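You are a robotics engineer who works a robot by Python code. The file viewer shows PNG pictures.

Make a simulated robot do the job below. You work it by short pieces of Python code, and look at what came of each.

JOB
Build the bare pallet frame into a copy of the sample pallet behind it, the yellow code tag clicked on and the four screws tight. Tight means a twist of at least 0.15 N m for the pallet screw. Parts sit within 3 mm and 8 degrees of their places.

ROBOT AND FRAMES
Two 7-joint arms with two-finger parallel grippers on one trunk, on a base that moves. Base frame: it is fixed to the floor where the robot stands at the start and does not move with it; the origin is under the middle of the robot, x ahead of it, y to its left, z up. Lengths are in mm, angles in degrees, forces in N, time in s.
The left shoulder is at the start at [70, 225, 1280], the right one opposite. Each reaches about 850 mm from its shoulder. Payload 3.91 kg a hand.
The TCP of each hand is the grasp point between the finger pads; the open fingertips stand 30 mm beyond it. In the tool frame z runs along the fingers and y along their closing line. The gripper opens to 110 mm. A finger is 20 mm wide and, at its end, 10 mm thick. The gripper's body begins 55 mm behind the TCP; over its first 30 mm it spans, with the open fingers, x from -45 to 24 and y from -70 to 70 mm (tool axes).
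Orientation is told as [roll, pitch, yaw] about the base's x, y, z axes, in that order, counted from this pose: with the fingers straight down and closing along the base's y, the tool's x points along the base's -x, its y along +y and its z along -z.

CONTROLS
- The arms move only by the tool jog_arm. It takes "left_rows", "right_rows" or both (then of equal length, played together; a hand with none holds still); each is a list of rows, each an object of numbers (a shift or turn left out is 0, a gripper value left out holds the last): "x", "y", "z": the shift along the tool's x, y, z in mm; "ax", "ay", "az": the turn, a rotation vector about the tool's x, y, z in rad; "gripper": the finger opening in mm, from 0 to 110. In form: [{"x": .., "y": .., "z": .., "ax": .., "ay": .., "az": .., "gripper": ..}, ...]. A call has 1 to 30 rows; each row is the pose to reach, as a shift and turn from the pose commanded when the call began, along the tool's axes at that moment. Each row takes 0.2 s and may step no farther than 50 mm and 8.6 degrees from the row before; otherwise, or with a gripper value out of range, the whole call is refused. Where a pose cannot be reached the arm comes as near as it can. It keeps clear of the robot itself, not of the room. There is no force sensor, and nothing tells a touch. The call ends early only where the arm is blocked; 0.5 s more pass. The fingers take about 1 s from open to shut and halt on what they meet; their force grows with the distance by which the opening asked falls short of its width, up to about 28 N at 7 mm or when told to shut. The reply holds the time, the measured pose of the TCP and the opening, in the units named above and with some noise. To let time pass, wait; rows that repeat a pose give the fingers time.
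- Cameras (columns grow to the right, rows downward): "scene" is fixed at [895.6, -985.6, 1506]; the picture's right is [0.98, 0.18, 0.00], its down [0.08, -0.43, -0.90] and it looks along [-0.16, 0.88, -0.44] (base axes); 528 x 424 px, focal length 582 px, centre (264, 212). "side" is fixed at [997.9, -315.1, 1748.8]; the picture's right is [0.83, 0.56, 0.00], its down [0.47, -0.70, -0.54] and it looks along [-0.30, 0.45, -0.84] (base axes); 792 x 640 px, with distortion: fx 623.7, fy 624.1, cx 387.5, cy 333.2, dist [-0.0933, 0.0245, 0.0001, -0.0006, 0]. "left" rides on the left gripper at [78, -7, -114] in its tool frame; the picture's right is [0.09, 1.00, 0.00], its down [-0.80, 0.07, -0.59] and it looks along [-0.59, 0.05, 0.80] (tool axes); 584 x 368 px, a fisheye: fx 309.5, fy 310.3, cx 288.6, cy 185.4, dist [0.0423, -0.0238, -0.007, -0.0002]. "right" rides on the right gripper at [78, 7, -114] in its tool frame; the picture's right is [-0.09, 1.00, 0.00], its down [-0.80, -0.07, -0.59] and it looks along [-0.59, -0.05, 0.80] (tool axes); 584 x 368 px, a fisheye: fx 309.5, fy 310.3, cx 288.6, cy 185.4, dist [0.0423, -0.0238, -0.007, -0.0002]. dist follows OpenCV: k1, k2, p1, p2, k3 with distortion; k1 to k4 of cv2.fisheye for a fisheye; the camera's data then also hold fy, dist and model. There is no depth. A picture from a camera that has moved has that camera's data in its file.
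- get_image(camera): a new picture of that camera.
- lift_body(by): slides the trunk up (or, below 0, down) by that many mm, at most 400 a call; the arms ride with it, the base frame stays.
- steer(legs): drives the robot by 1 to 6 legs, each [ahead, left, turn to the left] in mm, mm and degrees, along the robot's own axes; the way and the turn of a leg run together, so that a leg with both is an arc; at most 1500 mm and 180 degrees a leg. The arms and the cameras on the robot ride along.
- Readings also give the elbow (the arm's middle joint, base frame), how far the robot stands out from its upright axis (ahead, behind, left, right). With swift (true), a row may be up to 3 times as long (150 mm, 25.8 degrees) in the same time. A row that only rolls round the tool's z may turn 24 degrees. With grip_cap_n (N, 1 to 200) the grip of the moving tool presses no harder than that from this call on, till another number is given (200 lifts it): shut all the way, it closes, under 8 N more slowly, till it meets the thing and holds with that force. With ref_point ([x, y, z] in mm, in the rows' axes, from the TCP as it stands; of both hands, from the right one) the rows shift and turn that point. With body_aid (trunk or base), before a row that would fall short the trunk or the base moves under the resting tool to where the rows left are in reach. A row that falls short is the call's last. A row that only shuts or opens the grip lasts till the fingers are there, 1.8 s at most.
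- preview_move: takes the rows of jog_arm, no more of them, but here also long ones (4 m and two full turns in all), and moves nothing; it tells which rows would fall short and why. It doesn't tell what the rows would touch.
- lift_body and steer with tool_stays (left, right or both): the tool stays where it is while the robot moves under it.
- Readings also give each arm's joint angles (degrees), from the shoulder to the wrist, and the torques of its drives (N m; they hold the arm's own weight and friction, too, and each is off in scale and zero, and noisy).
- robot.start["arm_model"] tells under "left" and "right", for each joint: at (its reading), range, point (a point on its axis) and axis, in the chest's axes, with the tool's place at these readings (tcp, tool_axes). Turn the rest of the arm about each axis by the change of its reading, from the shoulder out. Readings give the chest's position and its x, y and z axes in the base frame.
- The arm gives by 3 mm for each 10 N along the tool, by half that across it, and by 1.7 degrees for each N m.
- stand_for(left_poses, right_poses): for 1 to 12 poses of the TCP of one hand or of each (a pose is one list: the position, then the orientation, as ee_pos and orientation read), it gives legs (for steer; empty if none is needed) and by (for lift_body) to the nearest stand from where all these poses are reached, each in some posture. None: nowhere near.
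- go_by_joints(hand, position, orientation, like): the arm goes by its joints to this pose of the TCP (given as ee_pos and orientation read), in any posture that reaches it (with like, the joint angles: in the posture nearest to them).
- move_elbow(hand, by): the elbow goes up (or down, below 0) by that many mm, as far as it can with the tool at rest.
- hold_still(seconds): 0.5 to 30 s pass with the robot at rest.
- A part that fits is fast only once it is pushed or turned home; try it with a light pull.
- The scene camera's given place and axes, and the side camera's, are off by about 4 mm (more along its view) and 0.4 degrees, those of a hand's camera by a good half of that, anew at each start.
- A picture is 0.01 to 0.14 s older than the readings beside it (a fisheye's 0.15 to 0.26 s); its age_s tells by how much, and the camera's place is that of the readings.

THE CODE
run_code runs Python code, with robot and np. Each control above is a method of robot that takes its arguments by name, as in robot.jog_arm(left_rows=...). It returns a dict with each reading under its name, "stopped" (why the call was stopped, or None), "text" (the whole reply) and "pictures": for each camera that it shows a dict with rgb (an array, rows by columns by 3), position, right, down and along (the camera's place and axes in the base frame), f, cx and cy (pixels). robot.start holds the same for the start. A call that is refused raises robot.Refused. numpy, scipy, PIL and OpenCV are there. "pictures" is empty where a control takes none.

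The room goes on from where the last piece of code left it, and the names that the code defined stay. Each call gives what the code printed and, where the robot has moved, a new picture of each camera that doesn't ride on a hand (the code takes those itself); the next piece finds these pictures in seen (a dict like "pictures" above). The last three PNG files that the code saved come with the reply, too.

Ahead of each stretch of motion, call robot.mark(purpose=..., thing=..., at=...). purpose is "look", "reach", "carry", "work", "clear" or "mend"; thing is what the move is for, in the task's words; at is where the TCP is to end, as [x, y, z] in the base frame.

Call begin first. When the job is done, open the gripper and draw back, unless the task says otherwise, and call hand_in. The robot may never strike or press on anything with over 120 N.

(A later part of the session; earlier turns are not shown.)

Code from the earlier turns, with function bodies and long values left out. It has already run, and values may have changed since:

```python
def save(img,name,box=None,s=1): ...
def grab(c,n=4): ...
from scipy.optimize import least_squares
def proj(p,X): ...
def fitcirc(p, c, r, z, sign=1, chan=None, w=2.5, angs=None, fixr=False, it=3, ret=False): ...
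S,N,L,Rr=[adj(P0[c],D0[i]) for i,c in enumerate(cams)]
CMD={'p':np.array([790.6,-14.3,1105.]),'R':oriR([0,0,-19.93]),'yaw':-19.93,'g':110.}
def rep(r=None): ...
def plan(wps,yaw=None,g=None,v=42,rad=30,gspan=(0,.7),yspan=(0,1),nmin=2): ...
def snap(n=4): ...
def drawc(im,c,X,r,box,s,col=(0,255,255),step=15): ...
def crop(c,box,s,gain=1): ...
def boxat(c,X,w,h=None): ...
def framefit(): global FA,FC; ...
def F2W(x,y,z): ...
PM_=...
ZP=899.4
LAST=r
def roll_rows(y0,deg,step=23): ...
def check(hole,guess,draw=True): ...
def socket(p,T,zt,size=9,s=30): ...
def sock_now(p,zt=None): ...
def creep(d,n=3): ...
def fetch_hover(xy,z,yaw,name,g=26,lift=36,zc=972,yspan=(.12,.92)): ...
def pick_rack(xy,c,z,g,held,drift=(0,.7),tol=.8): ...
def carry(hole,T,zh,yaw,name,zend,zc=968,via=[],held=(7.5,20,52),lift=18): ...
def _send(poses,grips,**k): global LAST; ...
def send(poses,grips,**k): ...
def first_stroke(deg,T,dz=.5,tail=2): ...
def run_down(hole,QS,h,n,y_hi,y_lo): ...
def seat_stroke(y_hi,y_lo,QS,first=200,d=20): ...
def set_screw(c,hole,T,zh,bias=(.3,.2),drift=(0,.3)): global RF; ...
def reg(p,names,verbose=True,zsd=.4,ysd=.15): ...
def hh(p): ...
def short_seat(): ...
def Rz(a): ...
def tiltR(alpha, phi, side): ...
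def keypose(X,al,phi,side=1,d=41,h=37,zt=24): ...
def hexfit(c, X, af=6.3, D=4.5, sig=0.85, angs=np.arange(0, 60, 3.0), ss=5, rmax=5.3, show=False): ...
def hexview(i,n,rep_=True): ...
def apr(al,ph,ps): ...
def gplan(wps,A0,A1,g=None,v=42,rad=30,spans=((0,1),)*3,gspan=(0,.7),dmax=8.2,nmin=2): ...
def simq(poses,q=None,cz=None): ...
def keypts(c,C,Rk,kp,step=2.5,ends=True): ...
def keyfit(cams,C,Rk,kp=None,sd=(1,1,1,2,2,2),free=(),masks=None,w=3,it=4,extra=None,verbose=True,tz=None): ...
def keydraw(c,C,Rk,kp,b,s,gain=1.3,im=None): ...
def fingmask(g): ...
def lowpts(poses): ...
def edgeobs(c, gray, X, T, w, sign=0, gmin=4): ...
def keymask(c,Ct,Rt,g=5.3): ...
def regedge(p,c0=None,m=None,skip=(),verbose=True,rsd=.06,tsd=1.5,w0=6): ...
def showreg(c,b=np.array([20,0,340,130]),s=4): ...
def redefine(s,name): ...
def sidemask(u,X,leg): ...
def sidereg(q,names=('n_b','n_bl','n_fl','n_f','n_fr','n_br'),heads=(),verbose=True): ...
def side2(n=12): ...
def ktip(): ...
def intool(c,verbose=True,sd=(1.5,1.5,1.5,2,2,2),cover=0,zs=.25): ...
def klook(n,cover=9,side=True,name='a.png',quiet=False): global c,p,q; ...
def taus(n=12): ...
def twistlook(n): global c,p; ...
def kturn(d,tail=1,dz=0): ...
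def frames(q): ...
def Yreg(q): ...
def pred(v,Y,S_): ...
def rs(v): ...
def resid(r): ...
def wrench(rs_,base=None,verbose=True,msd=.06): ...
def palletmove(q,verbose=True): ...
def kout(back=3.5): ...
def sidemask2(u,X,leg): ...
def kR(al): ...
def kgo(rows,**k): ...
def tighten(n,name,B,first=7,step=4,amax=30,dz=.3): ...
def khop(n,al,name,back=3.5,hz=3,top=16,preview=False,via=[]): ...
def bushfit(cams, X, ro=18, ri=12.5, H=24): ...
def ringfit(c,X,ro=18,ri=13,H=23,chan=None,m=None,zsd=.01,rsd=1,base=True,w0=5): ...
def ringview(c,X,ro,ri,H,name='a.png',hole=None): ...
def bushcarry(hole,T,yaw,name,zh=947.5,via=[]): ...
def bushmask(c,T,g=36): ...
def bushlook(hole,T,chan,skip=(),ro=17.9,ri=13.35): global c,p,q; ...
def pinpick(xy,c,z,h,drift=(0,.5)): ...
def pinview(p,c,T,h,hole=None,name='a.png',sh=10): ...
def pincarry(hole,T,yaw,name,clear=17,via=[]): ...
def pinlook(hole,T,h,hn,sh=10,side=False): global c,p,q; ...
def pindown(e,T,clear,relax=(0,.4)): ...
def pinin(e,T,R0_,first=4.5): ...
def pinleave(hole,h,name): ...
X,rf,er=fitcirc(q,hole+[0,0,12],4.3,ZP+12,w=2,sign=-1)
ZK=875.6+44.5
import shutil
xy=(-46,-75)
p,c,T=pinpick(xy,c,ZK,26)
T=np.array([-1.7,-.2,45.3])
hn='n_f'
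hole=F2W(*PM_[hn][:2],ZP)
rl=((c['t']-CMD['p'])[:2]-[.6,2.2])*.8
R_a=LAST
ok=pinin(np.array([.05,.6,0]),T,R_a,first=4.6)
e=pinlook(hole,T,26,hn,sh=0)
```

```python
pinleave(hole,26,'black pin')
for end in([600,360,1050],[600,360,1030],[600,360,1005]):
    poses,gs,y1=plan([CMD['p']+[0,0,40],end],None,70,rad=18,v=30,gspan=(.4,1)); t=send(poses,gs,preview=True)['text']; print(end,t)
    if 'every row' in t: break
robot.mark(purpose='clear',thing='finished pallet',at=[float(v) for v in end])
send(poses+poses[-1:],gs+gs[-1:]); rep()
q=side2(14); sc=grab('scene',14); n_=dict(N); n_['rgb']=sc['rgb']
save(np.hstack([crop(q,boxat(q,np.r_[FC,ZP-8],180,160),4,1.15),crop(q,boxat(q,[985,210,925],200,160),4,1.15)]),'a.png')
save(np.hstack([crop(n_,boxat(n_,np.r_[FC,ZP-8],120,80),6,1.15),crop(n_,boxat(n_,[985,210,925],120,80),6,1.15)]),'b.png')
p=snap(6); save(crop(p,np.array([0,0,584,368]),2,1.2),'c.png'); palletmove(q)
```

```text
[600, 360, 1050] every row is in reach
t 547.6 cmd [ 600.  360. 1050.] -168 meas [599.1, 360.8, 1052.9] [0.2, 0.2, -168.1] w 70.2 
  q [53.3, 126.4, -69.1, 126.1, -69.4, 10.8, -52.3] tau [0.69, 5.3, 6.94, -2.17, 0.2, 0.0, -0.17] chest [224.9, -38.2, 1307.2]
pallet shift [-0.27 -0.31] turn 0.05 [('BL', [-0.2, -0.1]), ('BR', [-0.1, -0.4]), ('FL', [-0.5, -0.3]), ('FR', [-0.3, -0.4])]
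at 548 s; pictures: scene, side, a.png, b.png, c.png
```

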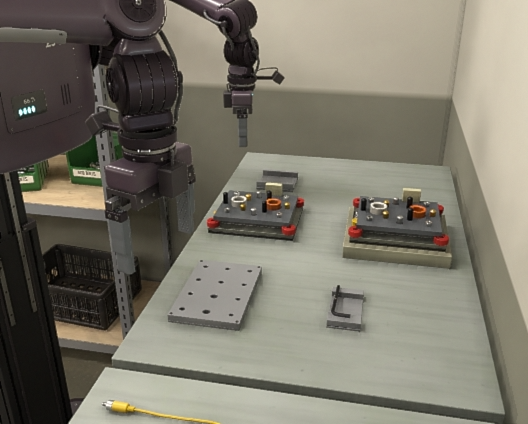

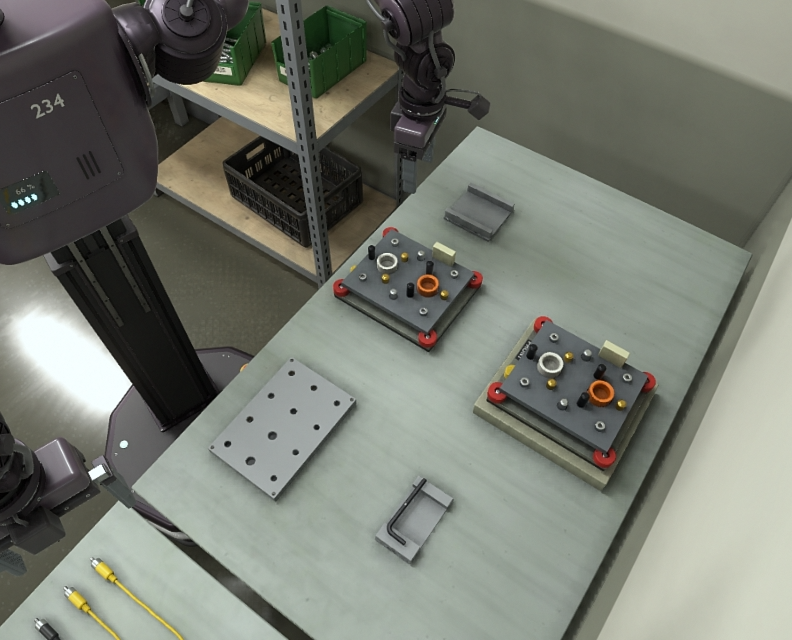

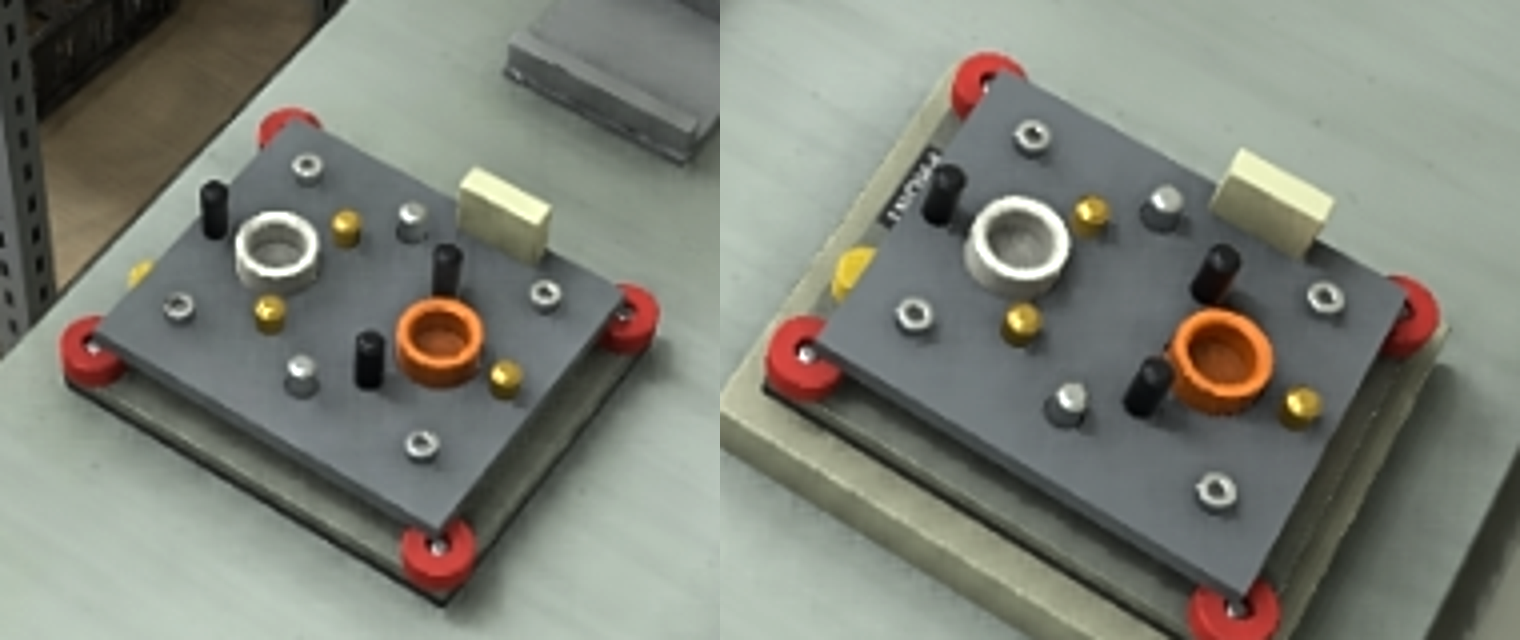

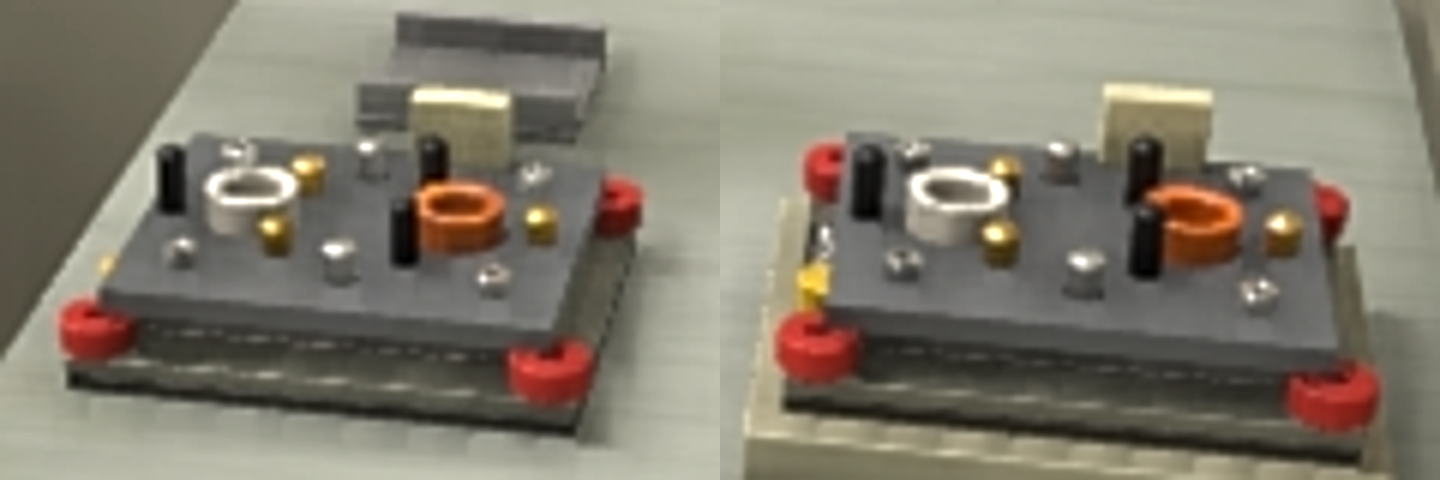

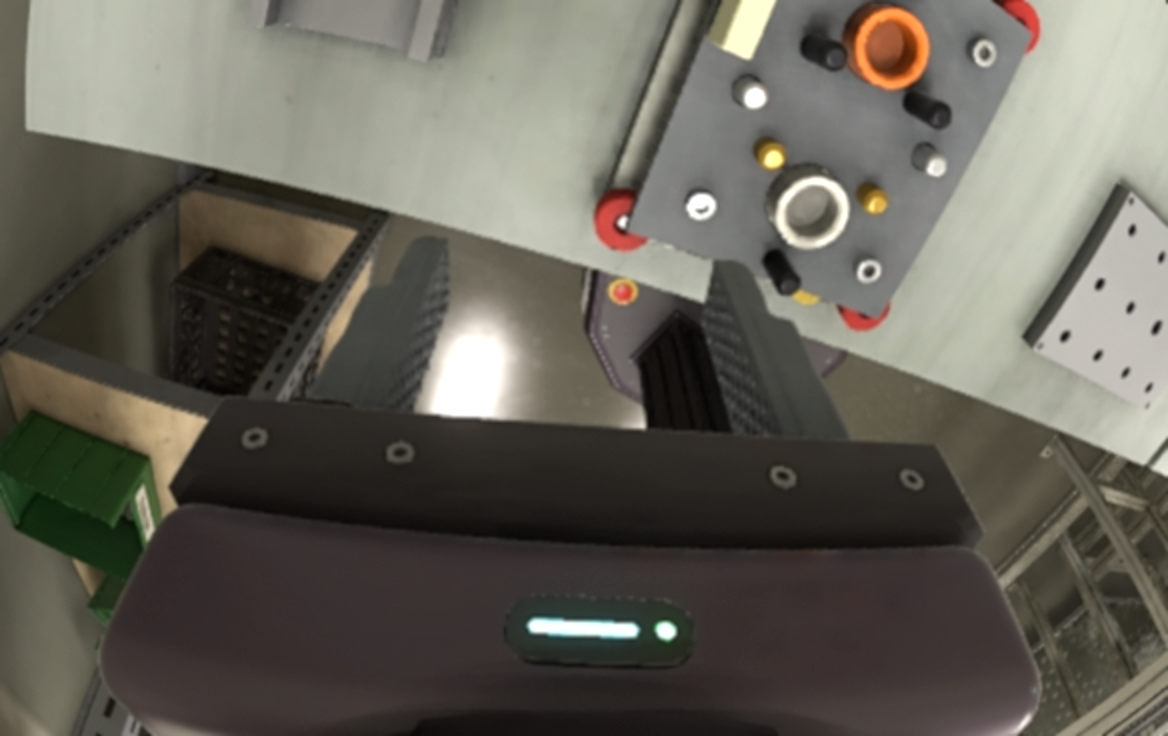

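```python
PARTS=[('black',PM_[k][:2],26,6) for k in('n_f','n_br','n_bl')]+[('brass',PM_[k][:2],12,6.3) for k in('n_b','n_fr','n_fl')]+[('dowel',PM_[k][:2],15,6) for k in('d_r','d_l')]+[('bush',PM_[k][:2],15,18) for k in('B_f','B_b')]
SCR=[(-62,-48),(-62,48),(62,-48),(62,48)]
def pose_from(c,uvs,v0):
    def W(v,xy,z): return np.r_[v[:2]+Rz(v[3])[:2,:2]@np.array(xy,float),v[2]+z]
    v=least_squares(lambda v:np.concatenate([proj(c,W(v,s_,8))[0]-u for s_,u in zip(SCR,uvs)]),v0).x
    for it in range(2):
        us=[proj(c,fitcirc(c,W(v,s_,8),6.5,v[2]+8,w=2,sign=-1)[0])[0] for s_ in SCR]
        s=least_squares(lambda v:np.concatenate([proj(c,W(v,s_,8))[0]-u for s_,u in zip(SCR,us)]),v); v=s.x
    print('pose',v,'res',np.abs(s.fun).max()); return lambda xy,z:W(v,xy,z)
b1=boxat(q,np.r_[FC,ZP-8],180,160); b2=boxat(q,[985,210,925],200,160)
W1=pose_from(q,[np.array(u)/4+b1[:2] for u in[(178,305),(307,165),(421,443),(545,293)]],[*FC,ZP,FA])
W2=pose_from(q,[(np.array(u)-[720,0])/4+b2[:2] for u in[(914,314),(1032,134),(1218,490),(1325,296)]],[985,210,925,0])
rows=[]
for W in(W1,W2):
    ims=[]
    for kind,xy,h,r_ in PARTS:
        X=W(xy,h/2); w=22 if kind!='bush' else 33; s_=6 if kind!='bush' else 4; b=boxat(q,X,w,w*4//3+1); im=crop(q,b,s_,1.35)[:176]
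        drawc(im,q,W(xy,h),r_ if kind=='bush' else 4,b,s_,step=30); drawc(im,q,W(xy,0),r_,b,s_,(255,0,255),30); ims.append(im)
    rows.append(np.hstack(ims))
    out=[]
    for kind,xy,h,r_ in PARTS:
        if kind=='brass':
            X,rf,e=fitcirc(q,W(xy,11),6,W(xy,11)[2],w=2,sign=-1)
        elif kind=='dowel': X,rf,e=fitcirc(q,W(xy,15),5,W(xy,15)[2],w=2,sign=-1)
        else: continue
        X0=W(xy,11 if kind=='brass' else 15); d=X0-q['position']; dh=d[:2]/np.linalg.norm(d[:2]); out.append((kind,round(float((X-X0)[:2]@dh*-d[2]/np.linalg.norm(d[:2])),1),round(float(rf),1)))
    print(out)
save(np.vstack(rows),'a.png')
```

```text
pose [656.81 251.4  901.19  -1.19] res 0.028419452139701207
pose [982.6  208.32 929.66  -1.29] res 0.1496059083686987
[('brass', 0.5, 6.2), ('brass', 0.2, 6.2), ('brass', 1.4, 5.3), ('dowel', -0.6, 5.1), ('dowel', -0.5, 5.1)]
[('brass', 0.5, 5.7), ('brass', 0.6, 5.8), ('brass', 0.2, 5.5), ('dowel', -1.5, 5.3), ('dowel', -1.1, 5.5)]
at 548 s; pictures: a.png
```

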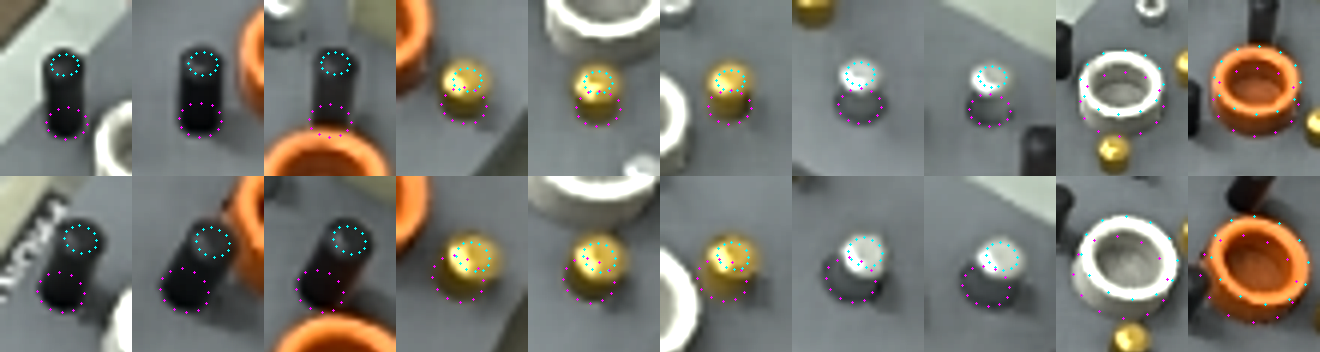

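Request:
hand_in()

```text
Handed in.
```

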